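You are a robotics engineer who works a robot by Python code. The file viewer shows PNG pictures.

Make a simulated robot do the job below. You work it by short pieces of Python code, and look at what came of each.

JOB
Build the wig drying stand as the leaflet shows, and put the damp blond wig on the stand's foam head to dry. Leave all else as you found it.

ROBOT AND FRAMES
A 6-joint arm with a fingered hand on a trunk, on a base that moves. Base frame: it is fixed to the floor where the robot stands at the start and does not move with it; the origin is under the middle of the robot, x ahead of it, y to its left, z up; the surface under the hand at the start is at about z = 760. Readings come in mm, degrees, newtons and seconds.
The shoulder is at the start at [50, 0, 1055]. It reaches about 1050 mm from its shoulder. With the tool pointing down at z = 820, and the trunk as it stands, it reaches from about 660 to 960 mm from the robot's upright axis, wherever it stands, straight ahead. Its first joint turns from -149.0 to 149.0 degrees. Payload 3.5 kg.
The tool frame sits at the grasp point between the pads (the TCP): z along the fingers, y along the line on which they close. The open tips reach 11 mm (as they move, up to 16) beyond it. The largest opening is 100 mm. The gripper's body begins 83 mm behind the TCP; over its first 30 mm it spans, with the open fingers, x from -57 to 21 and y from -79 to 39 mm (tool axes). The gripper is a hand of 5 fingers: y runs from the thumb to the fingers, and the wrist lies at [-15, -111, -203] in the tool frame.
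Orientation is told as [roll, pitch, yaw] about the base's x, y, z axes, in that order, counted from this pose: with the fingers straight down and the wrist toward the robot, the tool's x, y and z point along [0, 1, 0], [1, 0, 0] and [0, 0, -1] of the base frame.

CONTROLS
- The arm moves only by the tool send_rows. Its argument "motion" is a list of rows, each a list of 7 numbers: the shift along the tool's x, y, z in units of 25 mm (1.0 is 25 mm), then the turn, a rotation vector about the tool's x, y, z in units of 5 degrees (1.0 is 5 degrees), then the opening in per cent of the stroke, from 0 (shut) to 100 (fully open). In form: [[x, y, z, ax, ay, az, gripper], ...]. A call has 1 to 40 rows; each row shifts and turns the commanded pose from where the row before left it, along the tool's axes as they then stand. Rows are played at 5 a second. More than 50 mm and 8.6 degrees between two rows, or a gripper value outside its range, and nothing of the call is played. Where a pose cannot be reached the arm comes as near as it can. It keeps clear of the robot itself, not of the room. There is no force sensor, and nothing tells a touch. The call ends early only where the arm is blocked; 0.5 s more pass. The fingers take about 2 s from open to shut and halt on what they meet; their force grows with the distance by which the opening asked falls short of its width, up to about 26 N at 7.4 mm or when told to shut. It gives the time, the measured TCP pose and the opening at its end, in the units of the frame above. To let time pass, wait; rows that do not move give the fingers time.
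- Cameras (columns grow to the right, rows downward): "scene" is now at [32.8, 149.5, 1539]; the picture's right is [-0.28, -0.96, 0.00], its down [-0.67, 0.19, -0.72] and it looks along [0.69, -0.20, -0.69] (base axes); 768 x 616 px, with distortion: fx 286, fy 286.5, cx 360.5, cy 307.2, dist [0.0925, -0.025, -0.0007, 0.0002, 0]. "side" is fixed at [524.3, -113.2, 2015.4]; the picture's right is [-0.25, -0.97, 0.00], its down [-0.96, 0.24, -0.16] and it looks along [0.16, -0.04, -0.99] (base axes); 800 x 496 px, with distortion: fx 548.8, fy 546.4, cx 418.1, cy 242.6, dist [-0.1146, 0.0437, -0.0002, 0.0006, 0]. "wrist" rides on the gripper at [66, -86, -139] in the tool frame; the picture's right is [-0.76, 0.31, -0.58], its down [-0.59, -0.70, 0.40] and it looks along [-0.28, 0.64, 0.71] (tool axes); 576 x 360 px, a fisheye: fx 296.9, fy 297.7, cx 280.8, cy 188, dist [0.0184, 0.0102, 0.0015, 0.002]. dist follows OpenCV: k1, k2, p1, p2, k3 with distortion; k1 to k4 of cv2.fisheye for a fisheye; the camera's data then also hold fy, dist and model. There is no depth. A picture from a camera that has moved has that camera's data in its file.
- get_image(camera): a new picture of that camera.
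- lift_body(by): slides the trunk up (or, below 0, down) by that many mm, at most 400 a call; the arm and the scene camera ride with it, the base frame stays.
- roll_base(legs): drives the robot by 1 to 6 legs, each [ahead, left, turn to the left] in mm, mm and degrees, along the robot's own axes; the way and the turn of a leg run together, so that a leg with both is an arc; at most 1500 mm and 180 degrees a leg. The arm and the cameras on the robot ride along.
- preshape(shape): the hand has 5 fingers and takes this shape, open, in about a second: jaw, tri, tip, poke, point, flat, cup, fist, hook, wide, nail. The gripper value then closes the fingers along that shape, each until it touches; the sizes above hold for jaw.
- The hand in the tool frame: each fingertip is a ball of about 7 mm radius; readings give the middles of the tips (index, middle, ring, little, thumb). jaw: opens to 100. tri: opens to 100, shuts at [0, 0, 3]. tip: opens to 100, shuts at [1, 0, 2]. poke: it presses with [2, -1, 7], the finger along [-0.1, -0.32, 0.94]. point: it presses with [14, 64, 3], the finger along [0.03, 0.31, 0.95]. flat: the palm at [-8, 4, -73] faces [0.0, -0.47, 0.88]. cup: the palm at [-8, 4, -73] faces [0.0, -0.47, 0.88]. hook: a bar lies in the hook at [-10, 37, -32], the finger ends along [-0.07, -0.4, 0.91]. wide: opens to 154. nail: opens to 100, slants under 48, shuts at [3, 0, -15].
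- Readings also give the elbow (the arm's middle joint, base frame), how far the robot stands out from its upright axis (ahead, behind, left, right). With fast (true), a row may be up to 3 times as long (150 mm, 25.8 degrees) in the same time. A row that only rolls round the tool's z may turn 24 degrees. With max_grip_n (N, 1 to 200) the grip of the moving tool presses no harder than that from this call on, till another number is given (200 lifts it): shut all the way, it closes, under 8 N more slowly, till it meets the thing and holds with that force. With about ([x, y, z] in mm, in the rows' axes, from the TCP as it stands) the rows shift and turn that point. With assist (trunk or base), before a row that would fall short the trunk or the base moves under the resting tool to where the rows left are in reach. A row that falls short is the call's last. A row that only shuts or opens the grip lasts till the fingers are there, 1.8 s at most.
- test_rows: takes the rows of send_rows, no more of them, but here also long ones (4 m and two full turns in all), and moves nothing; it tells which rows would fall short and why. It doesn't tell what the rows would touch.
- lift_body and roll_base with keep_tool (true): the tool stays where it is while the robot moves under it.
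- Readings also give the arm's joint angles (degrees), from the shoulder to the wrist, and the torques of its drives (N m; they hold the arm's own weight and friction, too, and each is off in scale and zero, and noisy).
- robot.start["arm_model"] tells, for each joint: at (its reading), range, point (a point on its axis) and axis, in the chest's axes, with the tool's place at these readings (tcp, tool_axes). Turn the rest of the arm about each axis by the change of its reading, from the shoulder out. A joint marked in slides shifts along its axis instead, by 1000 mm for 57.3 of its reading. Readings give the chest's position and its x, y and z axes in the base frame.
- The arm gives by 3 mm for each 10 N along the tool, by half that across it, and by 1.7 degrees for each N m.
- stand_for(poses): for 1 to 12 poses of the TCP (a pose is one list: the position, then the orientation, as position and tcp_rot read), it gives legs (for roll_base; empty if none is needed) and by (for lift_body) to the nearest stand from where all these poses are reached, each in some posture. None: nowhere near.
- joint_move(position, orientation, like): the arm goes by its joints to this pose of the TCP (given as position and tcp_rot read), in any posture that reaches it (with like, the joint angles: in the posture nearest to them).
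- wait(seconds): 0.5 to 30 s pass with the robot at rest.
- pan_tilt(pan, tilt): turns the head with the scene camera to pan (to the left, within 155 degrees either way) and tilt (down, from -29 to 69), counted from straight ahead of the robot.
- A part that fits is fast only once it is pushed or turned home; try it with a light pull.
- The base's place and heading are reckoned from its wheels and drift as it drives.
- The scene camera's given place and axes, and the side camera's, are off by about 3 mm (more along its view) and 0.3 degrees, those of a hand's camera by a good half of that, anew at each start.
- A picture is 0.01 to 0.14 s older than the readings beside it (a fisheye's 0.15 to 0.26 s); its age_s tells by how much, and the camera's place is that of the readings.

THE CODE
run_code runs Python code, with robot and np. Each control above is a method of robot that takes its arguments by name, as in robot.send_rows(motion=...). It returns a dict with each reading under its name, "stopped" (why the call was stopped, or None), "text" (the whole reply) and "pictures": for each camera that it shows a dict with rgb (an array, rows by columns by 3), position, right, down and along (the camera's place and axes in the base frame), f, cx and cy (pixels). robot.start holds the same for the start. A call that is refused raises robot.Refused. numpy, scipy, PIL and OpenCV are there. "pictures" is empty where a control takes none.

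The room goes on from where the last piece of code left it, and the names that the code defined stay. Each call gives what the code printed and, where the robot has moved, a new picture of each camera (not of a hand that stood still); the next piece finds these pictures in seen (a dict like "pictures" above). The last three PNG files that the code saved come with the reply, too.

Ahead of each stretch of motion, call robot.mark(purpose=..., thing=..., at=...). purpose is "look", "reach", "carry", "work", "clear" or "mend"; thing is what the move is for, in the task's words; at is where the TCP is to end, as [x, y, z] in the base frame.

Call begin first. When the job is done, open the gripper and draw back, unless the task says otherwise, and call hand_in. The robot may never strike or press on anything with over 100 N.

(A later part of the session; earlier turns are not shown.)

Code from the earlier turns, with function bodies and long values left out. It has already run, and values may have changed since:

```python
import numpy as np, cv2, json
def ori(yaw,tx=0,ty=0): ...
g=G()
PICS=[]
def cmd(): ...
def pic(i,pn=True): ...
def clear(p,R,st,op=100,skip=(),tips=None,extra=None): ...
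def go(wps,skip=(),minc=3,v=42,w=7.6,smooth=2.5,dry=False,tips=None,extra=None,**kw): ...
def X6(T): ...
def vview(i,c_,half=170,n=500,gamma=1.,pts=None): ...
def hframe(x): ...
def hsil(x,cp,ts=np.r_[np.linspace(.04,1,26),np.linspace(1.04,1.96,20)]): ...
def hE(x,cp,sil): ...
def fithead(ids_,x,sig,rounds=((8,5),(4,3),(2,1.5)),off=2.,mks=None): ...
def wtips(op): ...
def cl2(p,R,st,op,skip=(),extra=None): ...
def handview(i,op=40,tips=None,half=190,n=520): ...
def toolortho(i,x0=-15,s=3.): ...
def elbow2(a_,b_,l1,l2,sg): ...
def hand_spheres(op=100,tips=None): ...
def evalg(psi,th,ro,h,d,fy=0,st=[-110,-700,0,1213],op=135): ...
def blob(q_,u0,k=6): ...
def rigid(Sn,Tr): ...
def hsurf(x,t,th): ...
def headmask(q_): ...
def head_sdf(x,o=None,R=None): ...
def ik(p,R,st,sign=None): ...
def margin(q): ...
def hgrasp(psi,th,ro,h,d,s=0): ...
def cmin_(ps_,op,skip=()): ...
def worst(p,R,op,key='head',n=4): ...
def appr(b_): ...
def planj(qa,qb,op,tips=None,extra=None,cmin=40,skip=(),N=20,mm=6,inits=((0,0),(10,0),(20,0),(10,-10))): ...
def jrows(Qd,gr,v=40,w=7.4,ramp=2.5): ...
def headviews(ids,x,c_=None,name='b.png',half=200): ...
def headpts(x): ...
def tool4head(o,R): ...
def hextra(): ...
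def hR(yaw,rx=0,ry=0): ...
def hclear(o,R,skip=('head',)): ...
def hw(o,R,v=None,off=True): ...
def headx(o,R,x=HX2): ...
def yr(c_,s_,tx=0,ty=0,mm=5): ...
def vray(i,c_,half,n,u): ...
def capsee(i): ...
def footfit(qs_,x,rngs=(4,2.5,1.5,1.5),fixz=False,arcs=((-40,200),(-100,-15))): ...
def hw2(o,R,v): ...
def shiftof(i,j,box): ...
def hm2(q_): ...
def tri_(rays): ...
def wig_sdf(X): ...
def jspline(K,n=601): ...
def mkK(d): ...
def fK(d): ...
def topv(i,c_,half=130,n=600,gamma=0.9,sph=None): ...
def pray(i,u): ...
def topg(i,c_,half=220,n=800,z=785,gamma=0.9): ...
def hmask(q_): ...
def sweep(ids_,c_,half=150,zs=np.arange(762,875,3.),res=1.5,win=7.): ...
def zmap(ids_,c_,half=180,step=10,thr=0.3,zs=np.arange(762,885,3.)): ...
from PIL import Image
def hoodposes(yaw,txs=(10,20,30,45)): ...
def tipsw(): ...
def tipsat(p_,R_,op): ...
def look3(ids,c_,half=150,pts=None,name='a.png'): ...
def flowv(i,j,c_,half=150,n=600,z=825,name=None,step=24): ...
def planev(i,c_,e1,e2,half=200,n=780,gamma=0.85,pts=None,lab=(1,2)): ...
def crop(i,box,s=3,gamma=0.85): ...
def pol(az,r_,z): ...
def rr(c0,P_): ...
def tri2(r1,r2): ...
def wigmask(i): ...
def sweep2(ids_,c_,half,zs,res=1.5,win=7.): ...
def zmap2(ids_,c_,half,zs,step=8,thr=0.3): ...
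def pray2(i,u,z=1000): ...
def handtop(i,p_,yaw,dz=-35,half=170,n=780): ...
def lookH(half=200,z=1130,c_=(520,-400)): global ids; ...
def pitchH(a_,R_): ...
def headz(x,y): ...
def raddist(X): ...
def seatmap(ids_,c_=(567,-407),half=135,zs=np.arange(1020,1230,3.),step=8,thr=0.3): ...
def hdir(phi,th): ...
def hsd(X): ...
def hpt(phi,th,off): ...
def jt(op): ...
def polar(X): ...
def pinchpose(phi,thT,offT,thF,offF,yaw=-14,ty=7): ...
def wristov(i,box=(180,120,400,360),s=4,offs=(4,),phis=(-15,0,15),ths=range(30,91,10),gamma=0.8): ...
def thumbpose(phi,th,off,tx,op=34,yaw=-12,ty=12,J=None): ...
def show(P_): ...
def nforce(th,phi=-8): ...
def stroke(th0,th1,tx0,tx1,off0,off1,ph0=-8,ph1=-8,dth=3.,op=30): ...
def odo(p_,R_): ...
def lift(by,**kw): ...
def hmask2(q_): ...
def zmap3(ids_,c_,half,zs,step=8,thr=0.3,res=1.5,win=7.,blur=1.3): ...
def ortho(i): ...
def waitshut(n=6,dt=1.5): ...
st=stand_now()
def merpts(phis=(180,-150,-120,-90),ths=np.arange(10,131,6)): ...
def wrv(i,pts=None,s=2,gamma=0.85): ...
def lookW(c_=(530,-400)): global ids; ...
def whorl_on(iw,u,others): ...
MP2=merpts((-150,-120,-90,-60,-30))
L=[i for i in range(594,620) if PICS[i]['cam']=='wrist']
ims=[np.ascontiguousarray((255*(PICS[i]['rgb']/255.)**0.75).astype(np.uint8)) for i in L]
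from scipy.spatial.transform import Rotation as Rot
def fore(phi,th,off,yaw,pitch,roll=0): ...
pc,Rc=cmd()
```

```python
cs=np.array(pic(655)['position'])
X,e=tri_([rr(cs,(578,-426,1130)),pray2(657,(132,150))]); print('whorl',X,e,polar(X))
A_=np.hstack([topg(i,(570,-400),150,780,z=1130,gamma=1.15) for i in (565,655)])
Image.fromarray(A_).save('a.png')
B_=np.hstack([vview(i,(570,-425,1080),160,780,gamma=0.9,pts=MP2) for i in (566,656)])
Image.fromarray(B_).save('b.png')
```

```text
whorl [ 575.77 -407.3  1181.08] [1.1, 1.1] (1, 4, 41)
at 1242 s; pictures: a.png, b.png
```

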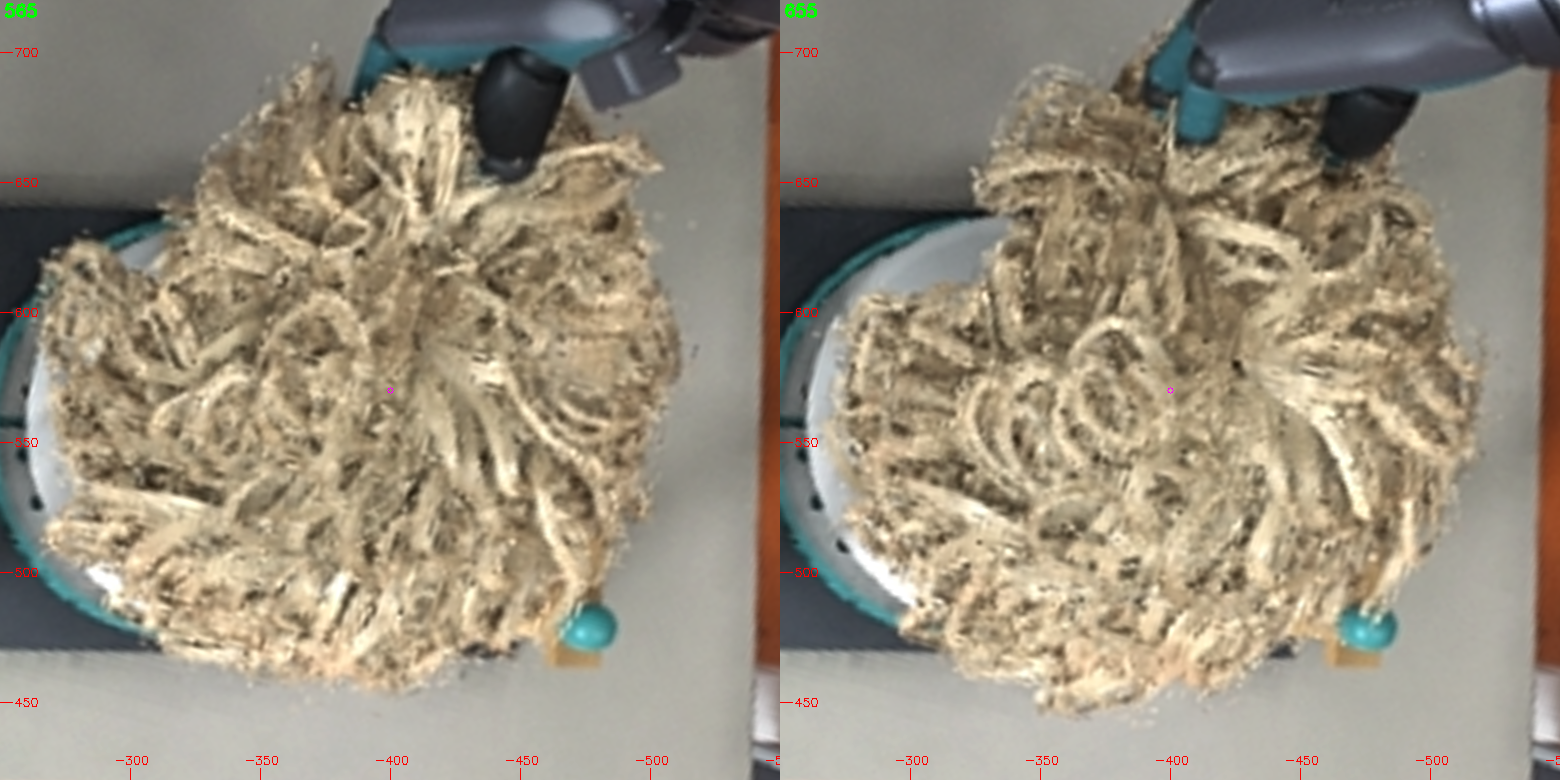

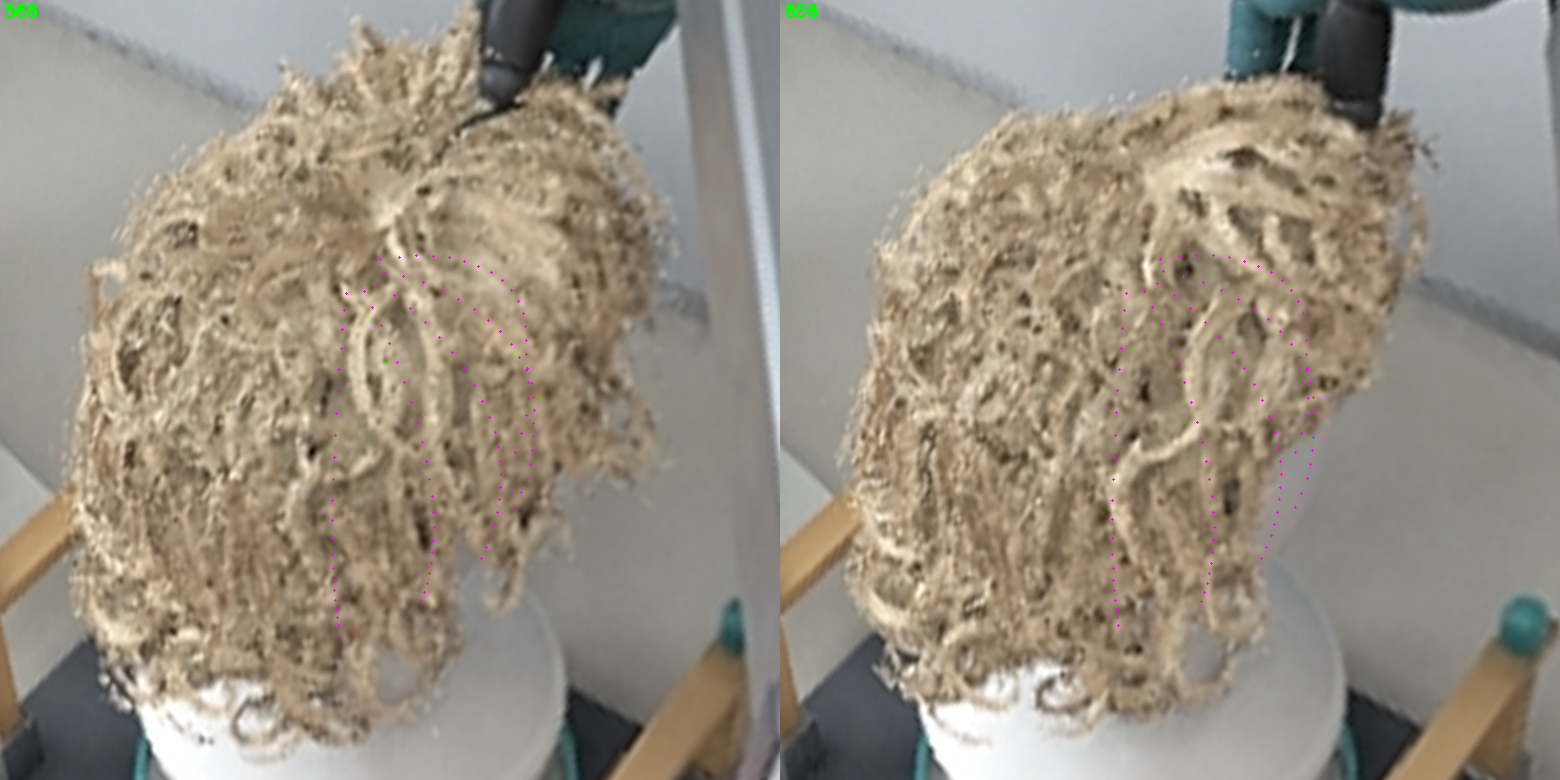

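```python
for i in (475,482,498,511,544,553,559,565,612,614,625,655):
    T=PICS[i]['tips']; print(i,T.tolist(), 'gaps',[round(float(np.linalg.norm(T[k]-T[4])),1) for k in range(3)])
A_=np.hstack([topg(600,(230,-400),200,520,z=40,gamma=0.7),topg(608,(230,-400),200,520,z=40,gamma=0.7),topg(612,(230,-400),200,520,z=40,gamma=0.7)])
B_=np.hstack([topg(614,(215,-330),200,520,z=260,gamma=0.7),topg(617,(215,-330),200,520,z=660,gamma=0.7),topg(619,(215,-330),200,520,z=860,gamma=0.7)])
Image.fromarray(np.vstack([A_,B_])).save('a.png')
Image.fromarray(np.hstack([crop(609,(60,0,400,360),s=2.4,gamma=0.8),crop(613,(80,0,420,360),s=2.4,gamma=0.7)])).save('b.png')
```

```text
475 [[3.7, 3.2, 0.1], [-11.9, 1.4, 3.1], [-28.0, 4.1, -0.2], [-42.5, 5.5, -13.2], [-2.1, -3.0, 1.0]] gaps [8.5, 10.9, 26.9]
482 [[7.8, 11.8, 3.4], [-11.8, 10.9, 3.7], [-27.7, 5.0, 1.6], [-43.1, 4.8, -12.0], [5.9, -10.8, 1.9]] gaps [22.7, 28.1, 37.1]
498 [[5.5, 26.4, 3.6], [-13.6, 13.2, 9.1], [-27.7, 6.2, 1.2], [-42.9, 6.9, -11.1], [5.3, -1.0, -0.1]] gaps [27.6, 25.4, 33.8]
511 [[5.4, 31.1, 4.6], [-15.5, 11.7, 8.1], [-27.7, 13.9, 1.6], [-42.6, 16.2, -10.4], [6.4, -1.6, -1.4]] gaps [33.3, 27.3, 37.6]
544 [[5.6, 33.9, 4.2], [-11.5, -0.9, 3.4], [-27.4, 14.3, -0.6], [-41.9, 16.2, -10.6], [7.7, 10.5, -5.4]] gaps [25.4, 24.0, 35.6]
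553 [[4.4, 35.5, 4.6], [-10.0, -7.0, -0.3], [-27.2, 12.3, 0.6], [-42.6, 14.9, -11.0], [12.1, 15.4, -7.5]] gaps [24.7, 32.3, 40.2]
559 [[4.4, 35.5, 4.6], [-10.0, -7.0, -0.3], [-27.2, 12.3, 0.6], [-42.6, 14.9, -11.0], [12.1, 15.4, -7.5]] gaps [24.7, 32.3, 40.2]
565 [[3.7, 33.6, 3.9], [-9.8, -8.8, -0.7], [-27.2, 11.9, 0.2], [-42.6, 14.9, -11.0], [11.4, 14.8, -6.1]] gaps [22.6, 32.2, 39.2]
612 [[1.4, 10.8, 2.6], [-11.2, 10.1, 4.8], [-28.6, 3.0, 0.4], [-42.3, 4.1, -11.9], [-0.3, -7.8, 3.0]] gaps [18.7, 21.0, 30.4]
614 [[8.1, 9.5, 3.4], [-11.2, 10.1, 4.8], [-28.6, 3.0, 0.4], [-42.3, 4.1, -11.9], [-0.1, -7.7, 2.5]] gaps [19.1, 21.1, 30.5]
625 [[8.1, 9.5, 3.4], [-11.4, 11.3, 5.8], [-28.6, 3.0, 0.4], [-42.3, 4.1, -11.9], [-0.7, -8.1, 3.5]] gaps [19.7, 22.3, 30.2]
655 [[6.8, 9.4, 2.0], [-10.9, 11.5, 4.9], [-28.0, 4.1, -0.1], [-42.3, 4.1, -11.9], [-2.1, -7.9, 3.3]] gaps [19.5, 21.4, 28.7]
at 1242 s; pictures: a.png, b.png
```

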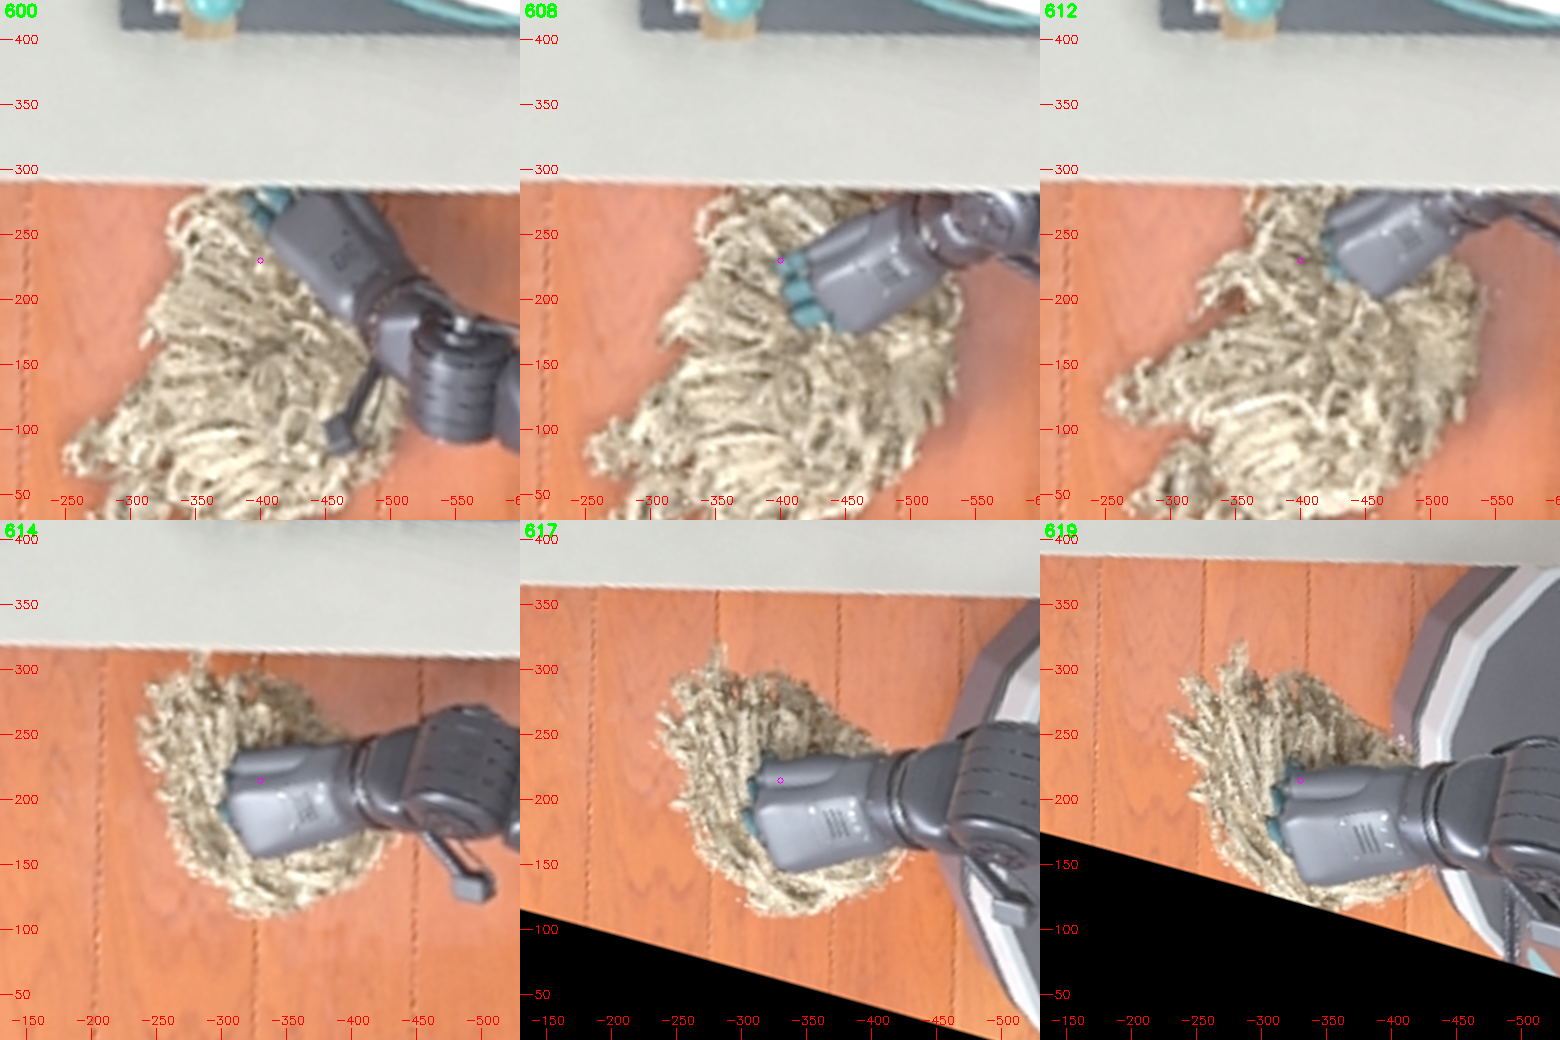

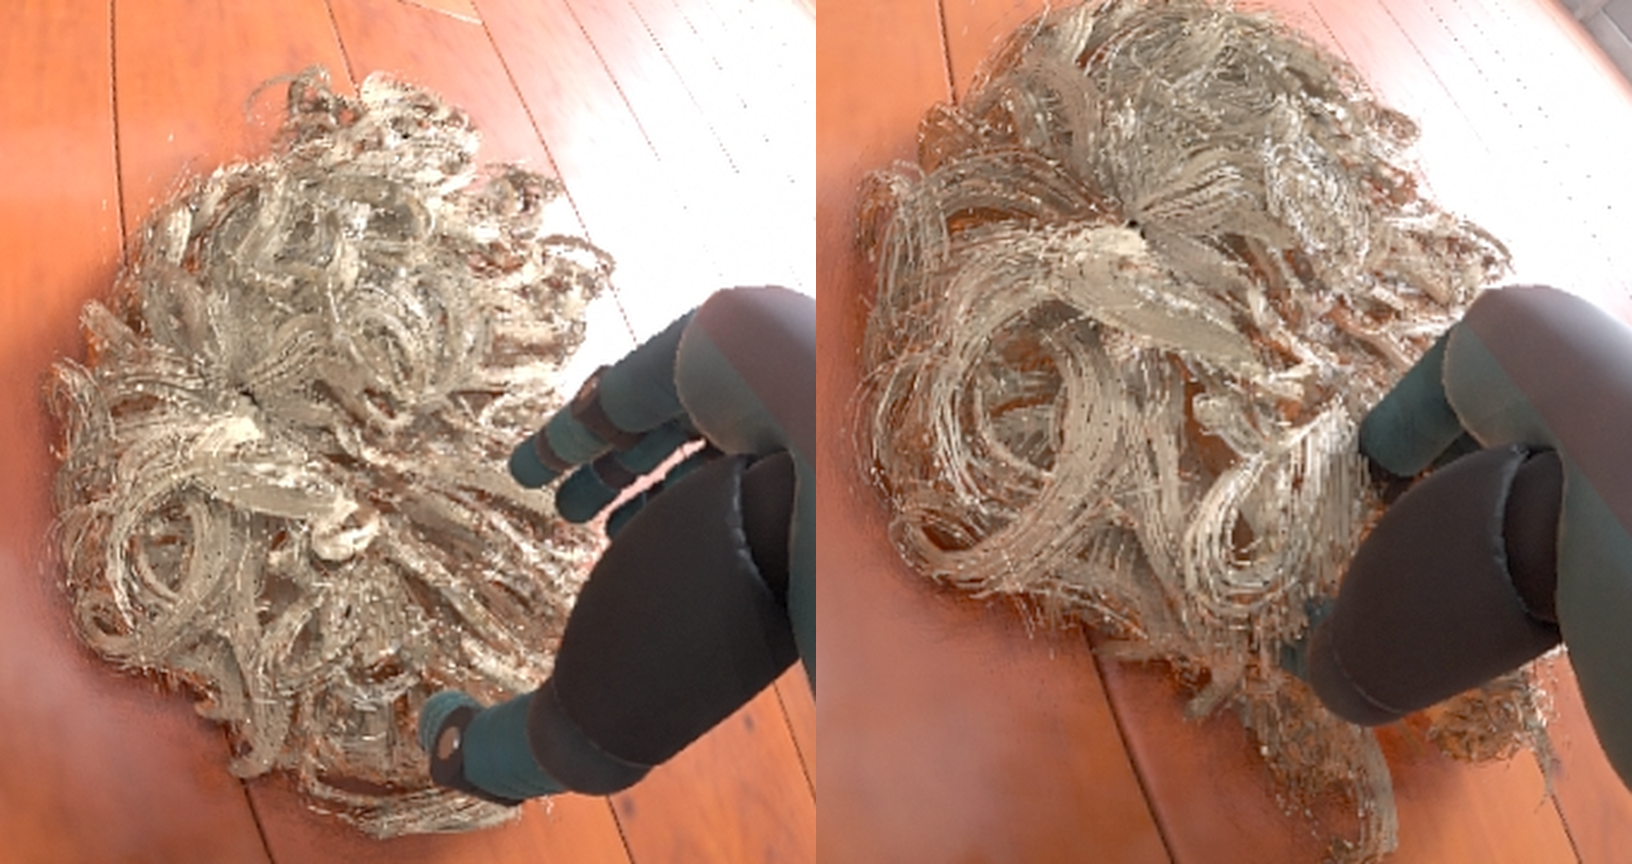

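```python
robot.mark(purpose='mend',thing='damp blond wig (right side locks folded inside)',at=[570,-325,1180])
r=go([(*fore(20,46,30,74,14),0,6),((600,-340,1165),ori(76,0,6),0,6),((570,-322,1178),ori(76,0,4),0,6)],skip=('wig',))
lookW((550,-370))
```

```text
rows 28 margin 26.9 jump 1 qmin [-44.  99.   0.  12.  22. -86. -33.] qmax [-31. 104.   0.  14.  33. -74. -30.] {'head': 13}
t 1247.8 at [ 573.6 -322.3 1178.1] err [ 3.6 -0.3  0.1] rerr [-0.19  0.05  0.2 ] w 2.7 F [ 0.4  0.3 -1.8] t6 0.07
pics {'side': 658, 'scene': 659, 'wrist': 660}
[[569.0, -311.0, 1177.0], [587.0, -314.0, 1172.0], [601.0, -325.0, 1176.0], [616.0, -329.0, 1187.0], [573.0, -329.0, 1175.0]]
at 1250 s; pictures: scene, wrist, side, a.png, b.png
```

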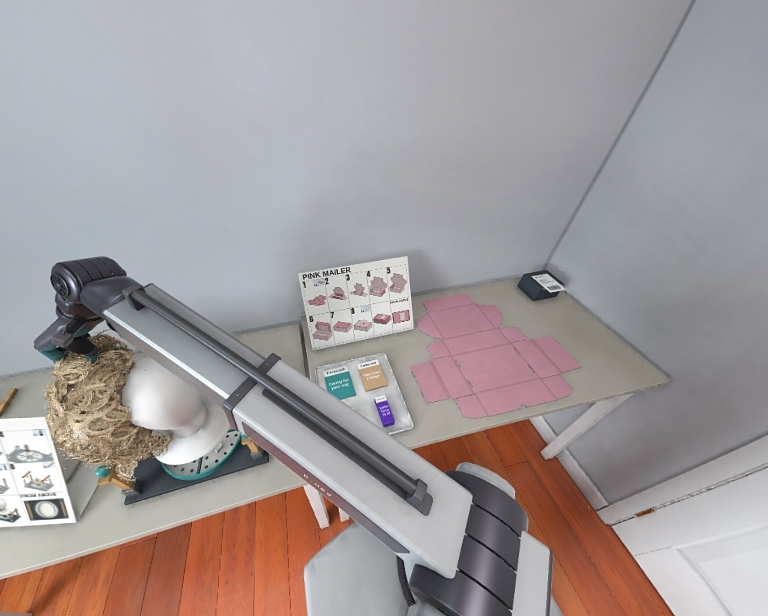

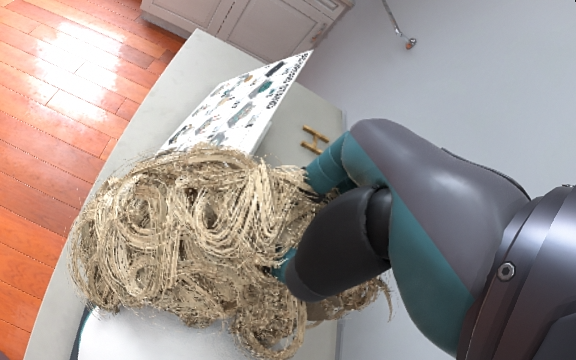

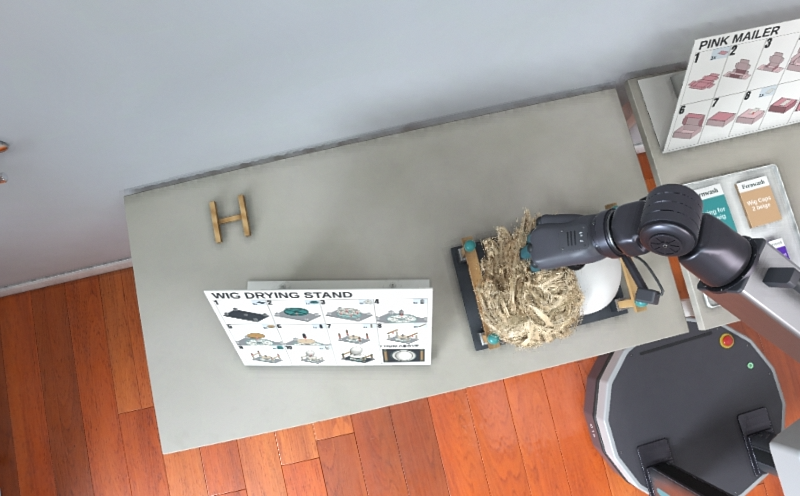

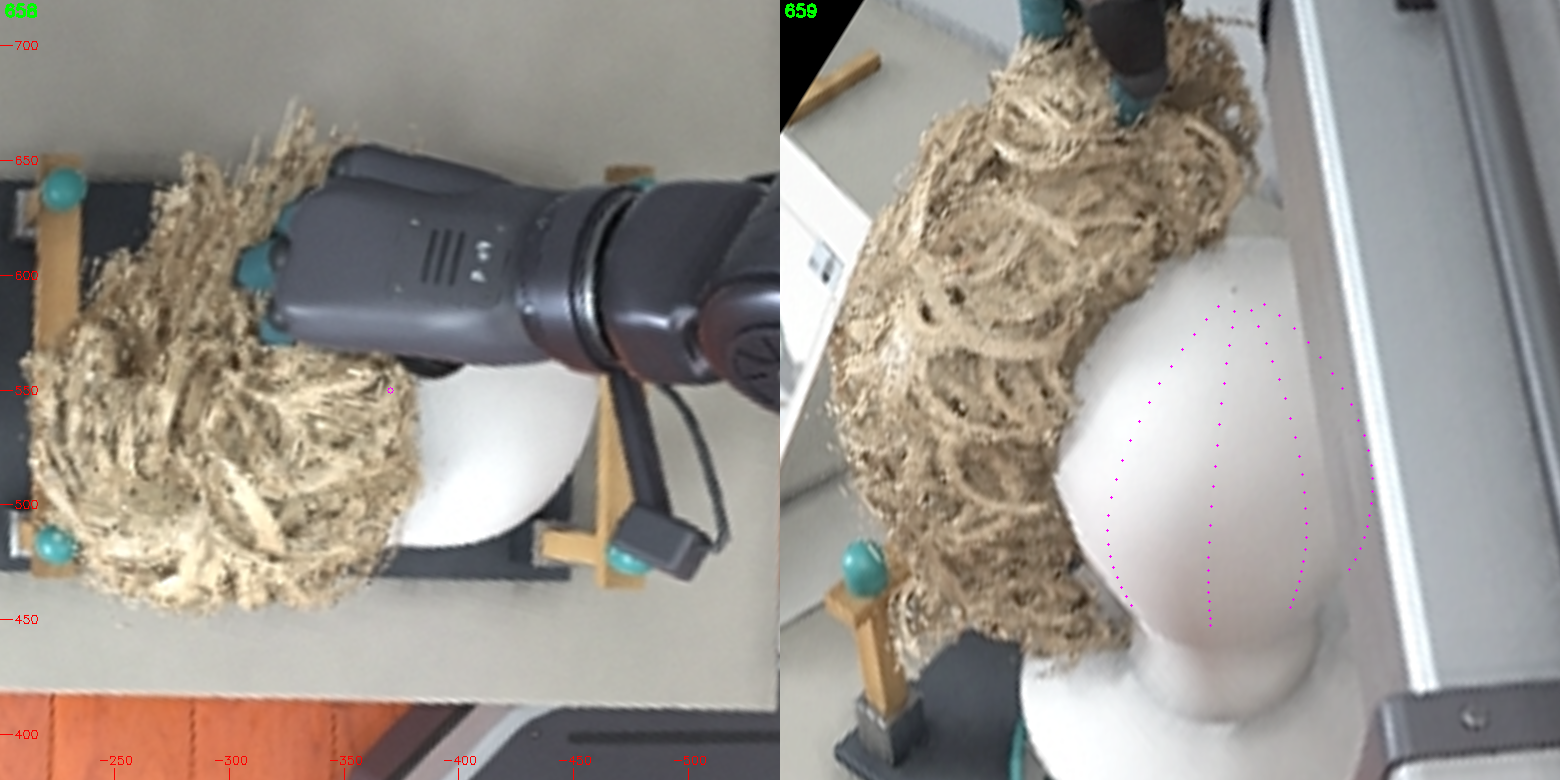

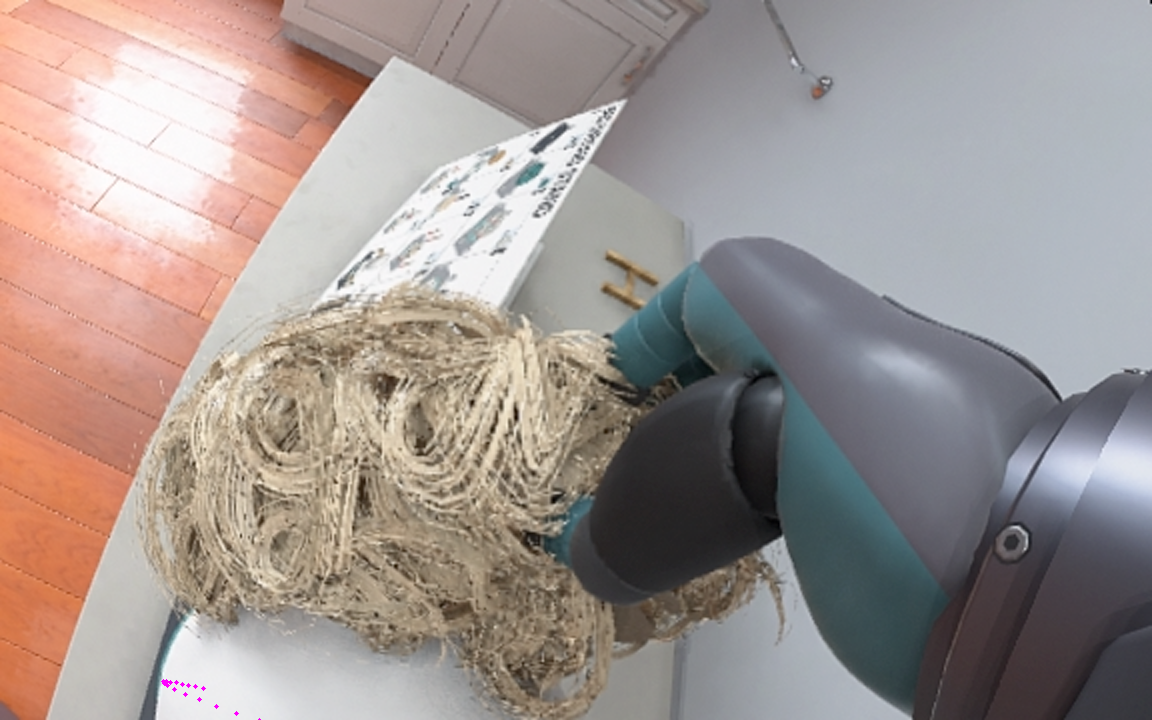

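```python
L=[501,504,507,511,514,517,520,526,532,538,541,544]
ims=[topg(i,(800,-560),190,400,z=800,gamma=0.9) for i in L]
Image.fromarray(np.vstack([np.hstack(ims[k:k+4]) for k in range(0,12,4)])).save('a.png')
L=[i for i in range(514,553) if PICS[i]['cam']=='wrist']; print(L)
ims=[np.ascontiguousarray((255*(PICS[i]['rgb']/255.)**0.8).astype(np.uint8)) for i in L]
for im,i in zip(ims,L): cv2.putText(im,str(i),(4,16),0,0.6,(0,255,0),2)
ims=ims[:12]
while len(ims)%3: ims.append(ims[0]*0)
Image.fromarray(np.vstack([np.hstack(ims[k:k+3]) for k in range(0,len(ims),3)])).save('b.png')
L=[i for i in range(500,556) if PICS[i]['cam']=='scene']; print(L)
ims=[vview(i,(800,-560,830) if PICS[i]['tcp'][2]<1000 else PICS[i]['tcp']-[0,0,100],190,400,gamma=0.85) for i in L][:16]
while len(ims)%4: ims.append(ims[0]*0)
Image.fromarray(np.vstack([np.hstack(ims[k:k+4]) for k in range(0,len(ims),4)])).save('c.png')
```

```text
[516, 519, 522, 525, 528, 531, 534, 537, 540, 543, 546, 549, 552]
[502, 506, 512, 515, 518, 521, 524, 527, 530, 533, 536, 539, 542, 545, 548, 551, 554]
at 1250 s; pictures: a.png, b.png, c.png
```

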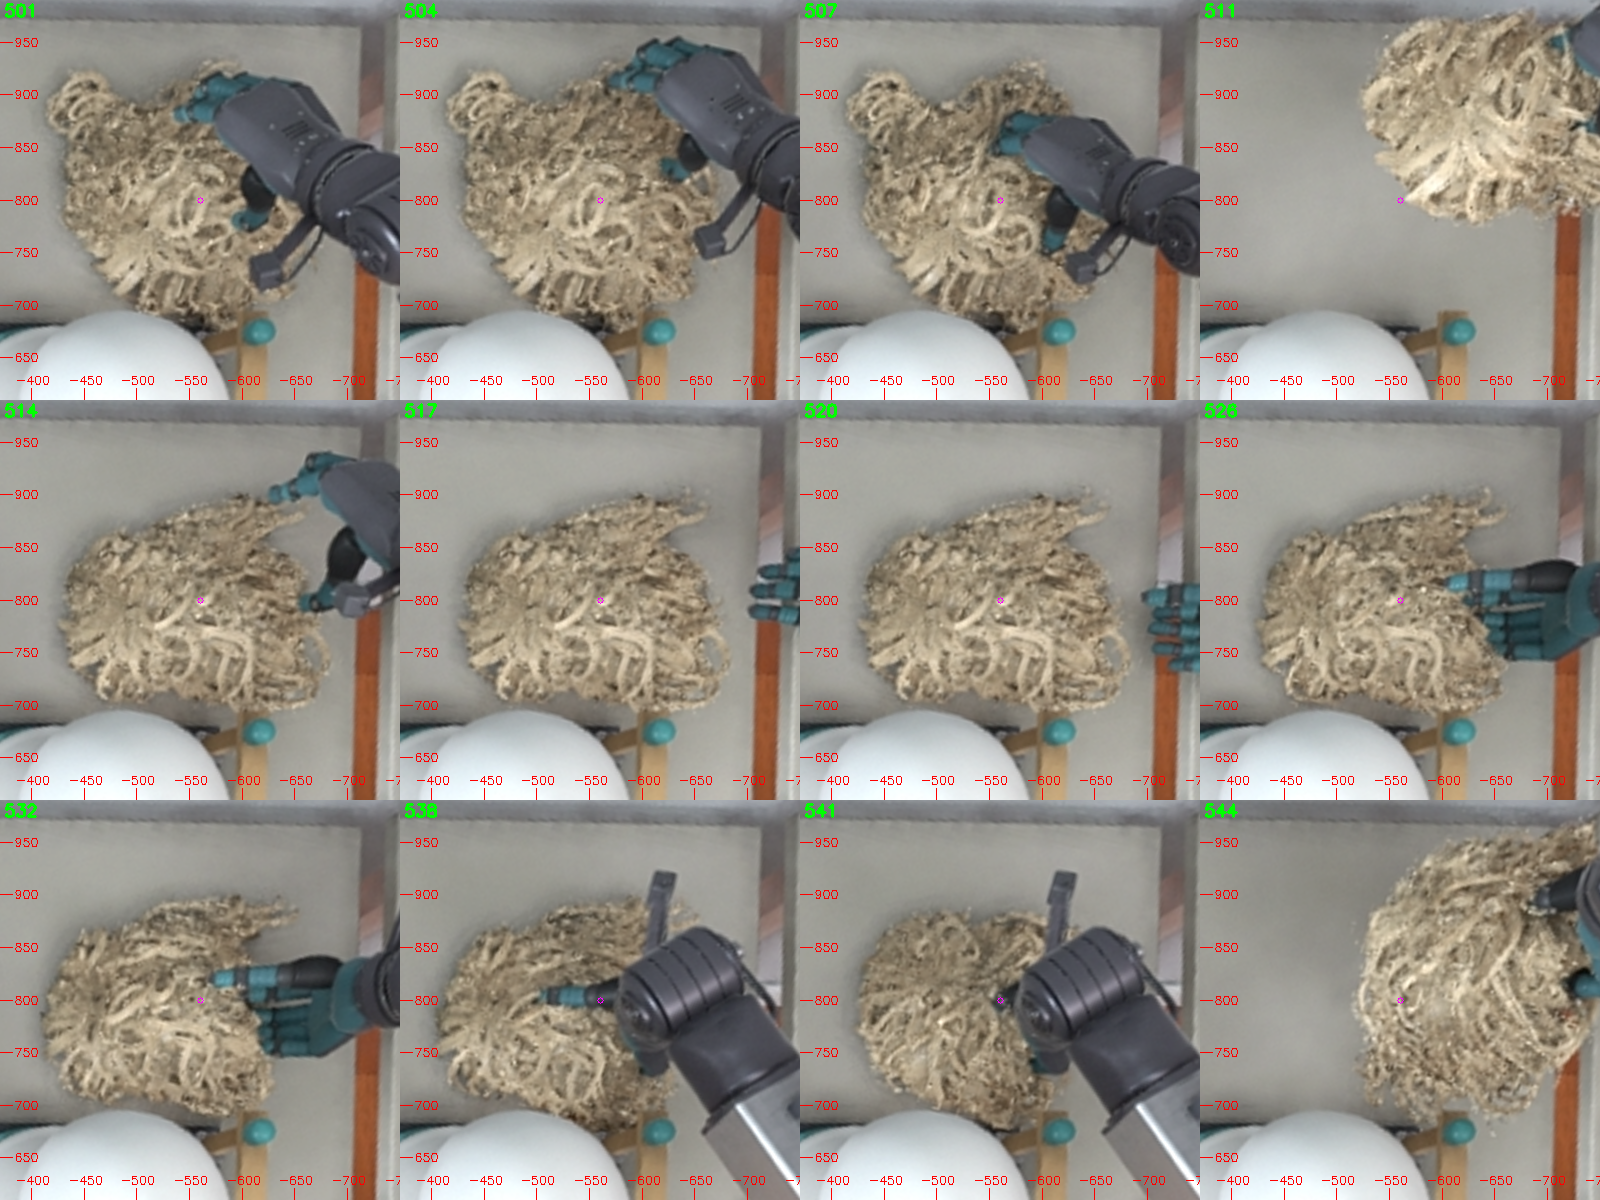

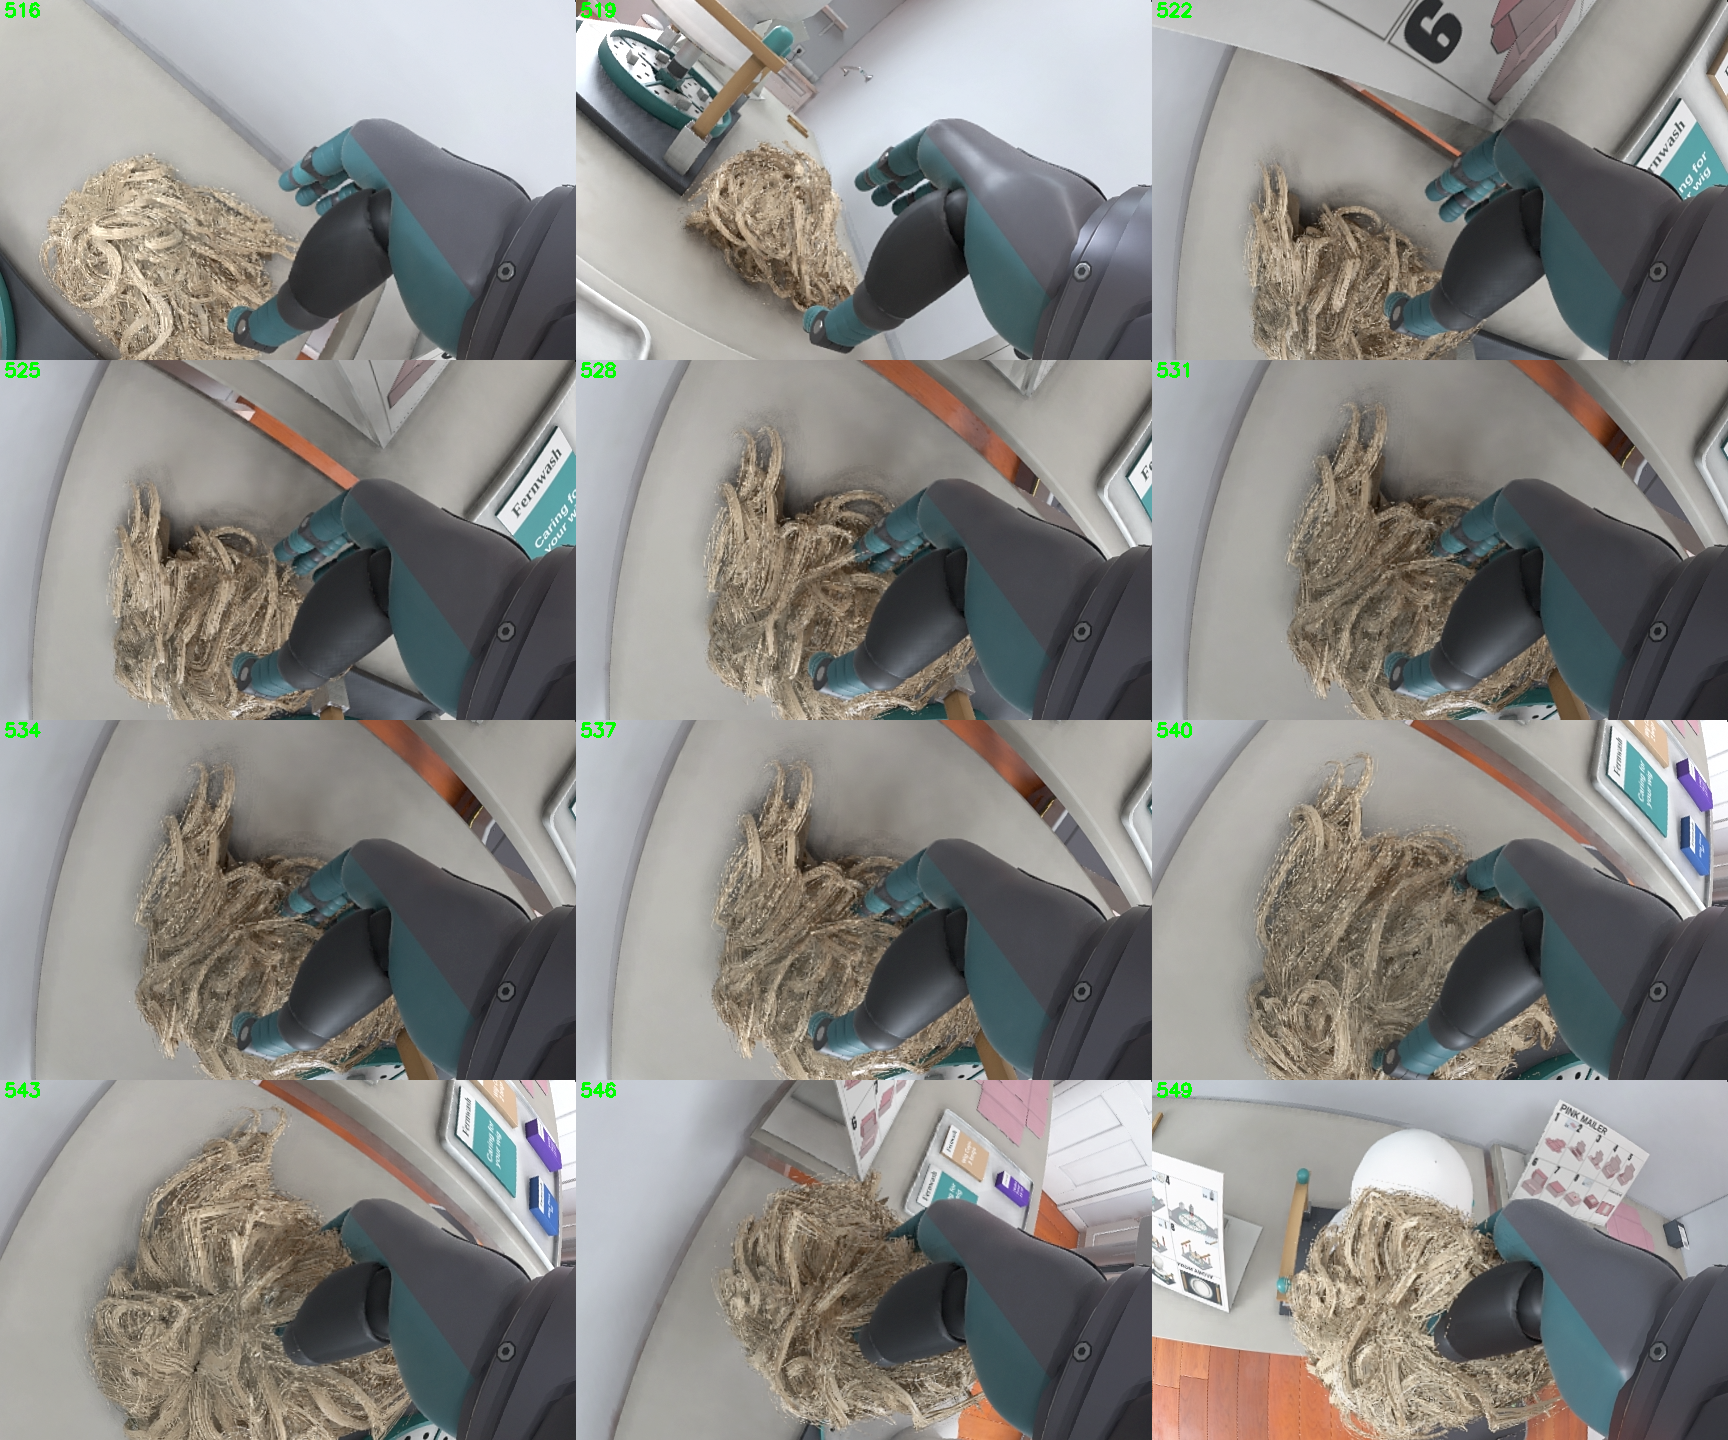

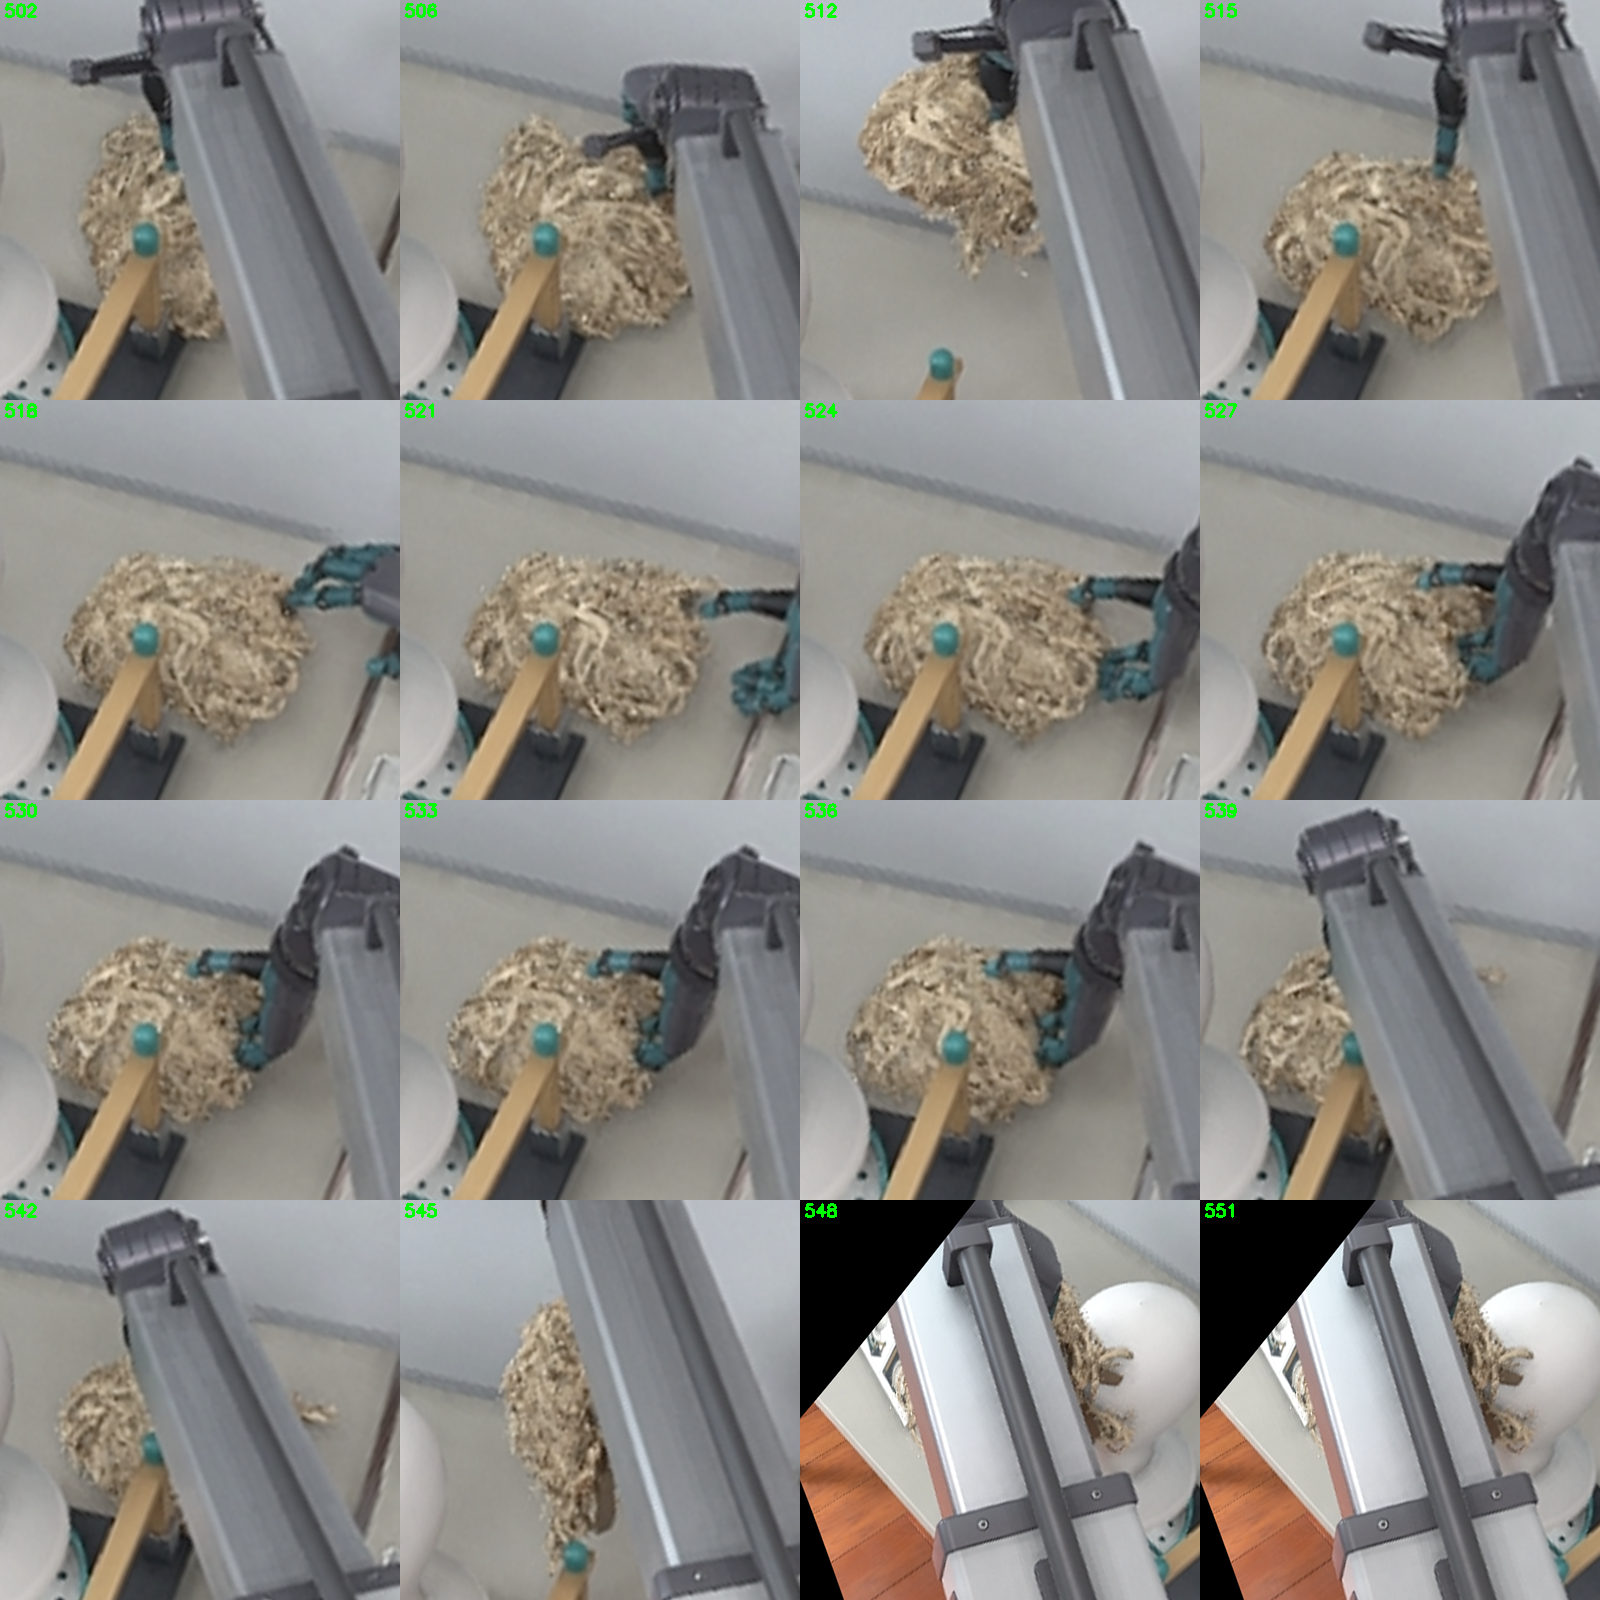

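```python
A_=np.hstack([topg(622,(240,-335),120,780,z=860,gamma=0.8),topg(625,(370,-400),120,780,z=1140,gamma=0.8)])
Image.fromarray(A_).save('a.png')
A_=np.hstack([topg(617,(240,-335),120,780,z=660,gamma=0.8),topg(619,(240,-335),120,780,z=860,gamma=0.8)])
Image.fromarray(A_).save('b.png')
```

```text
at 1250 s; pictures: a.png, b.png
```

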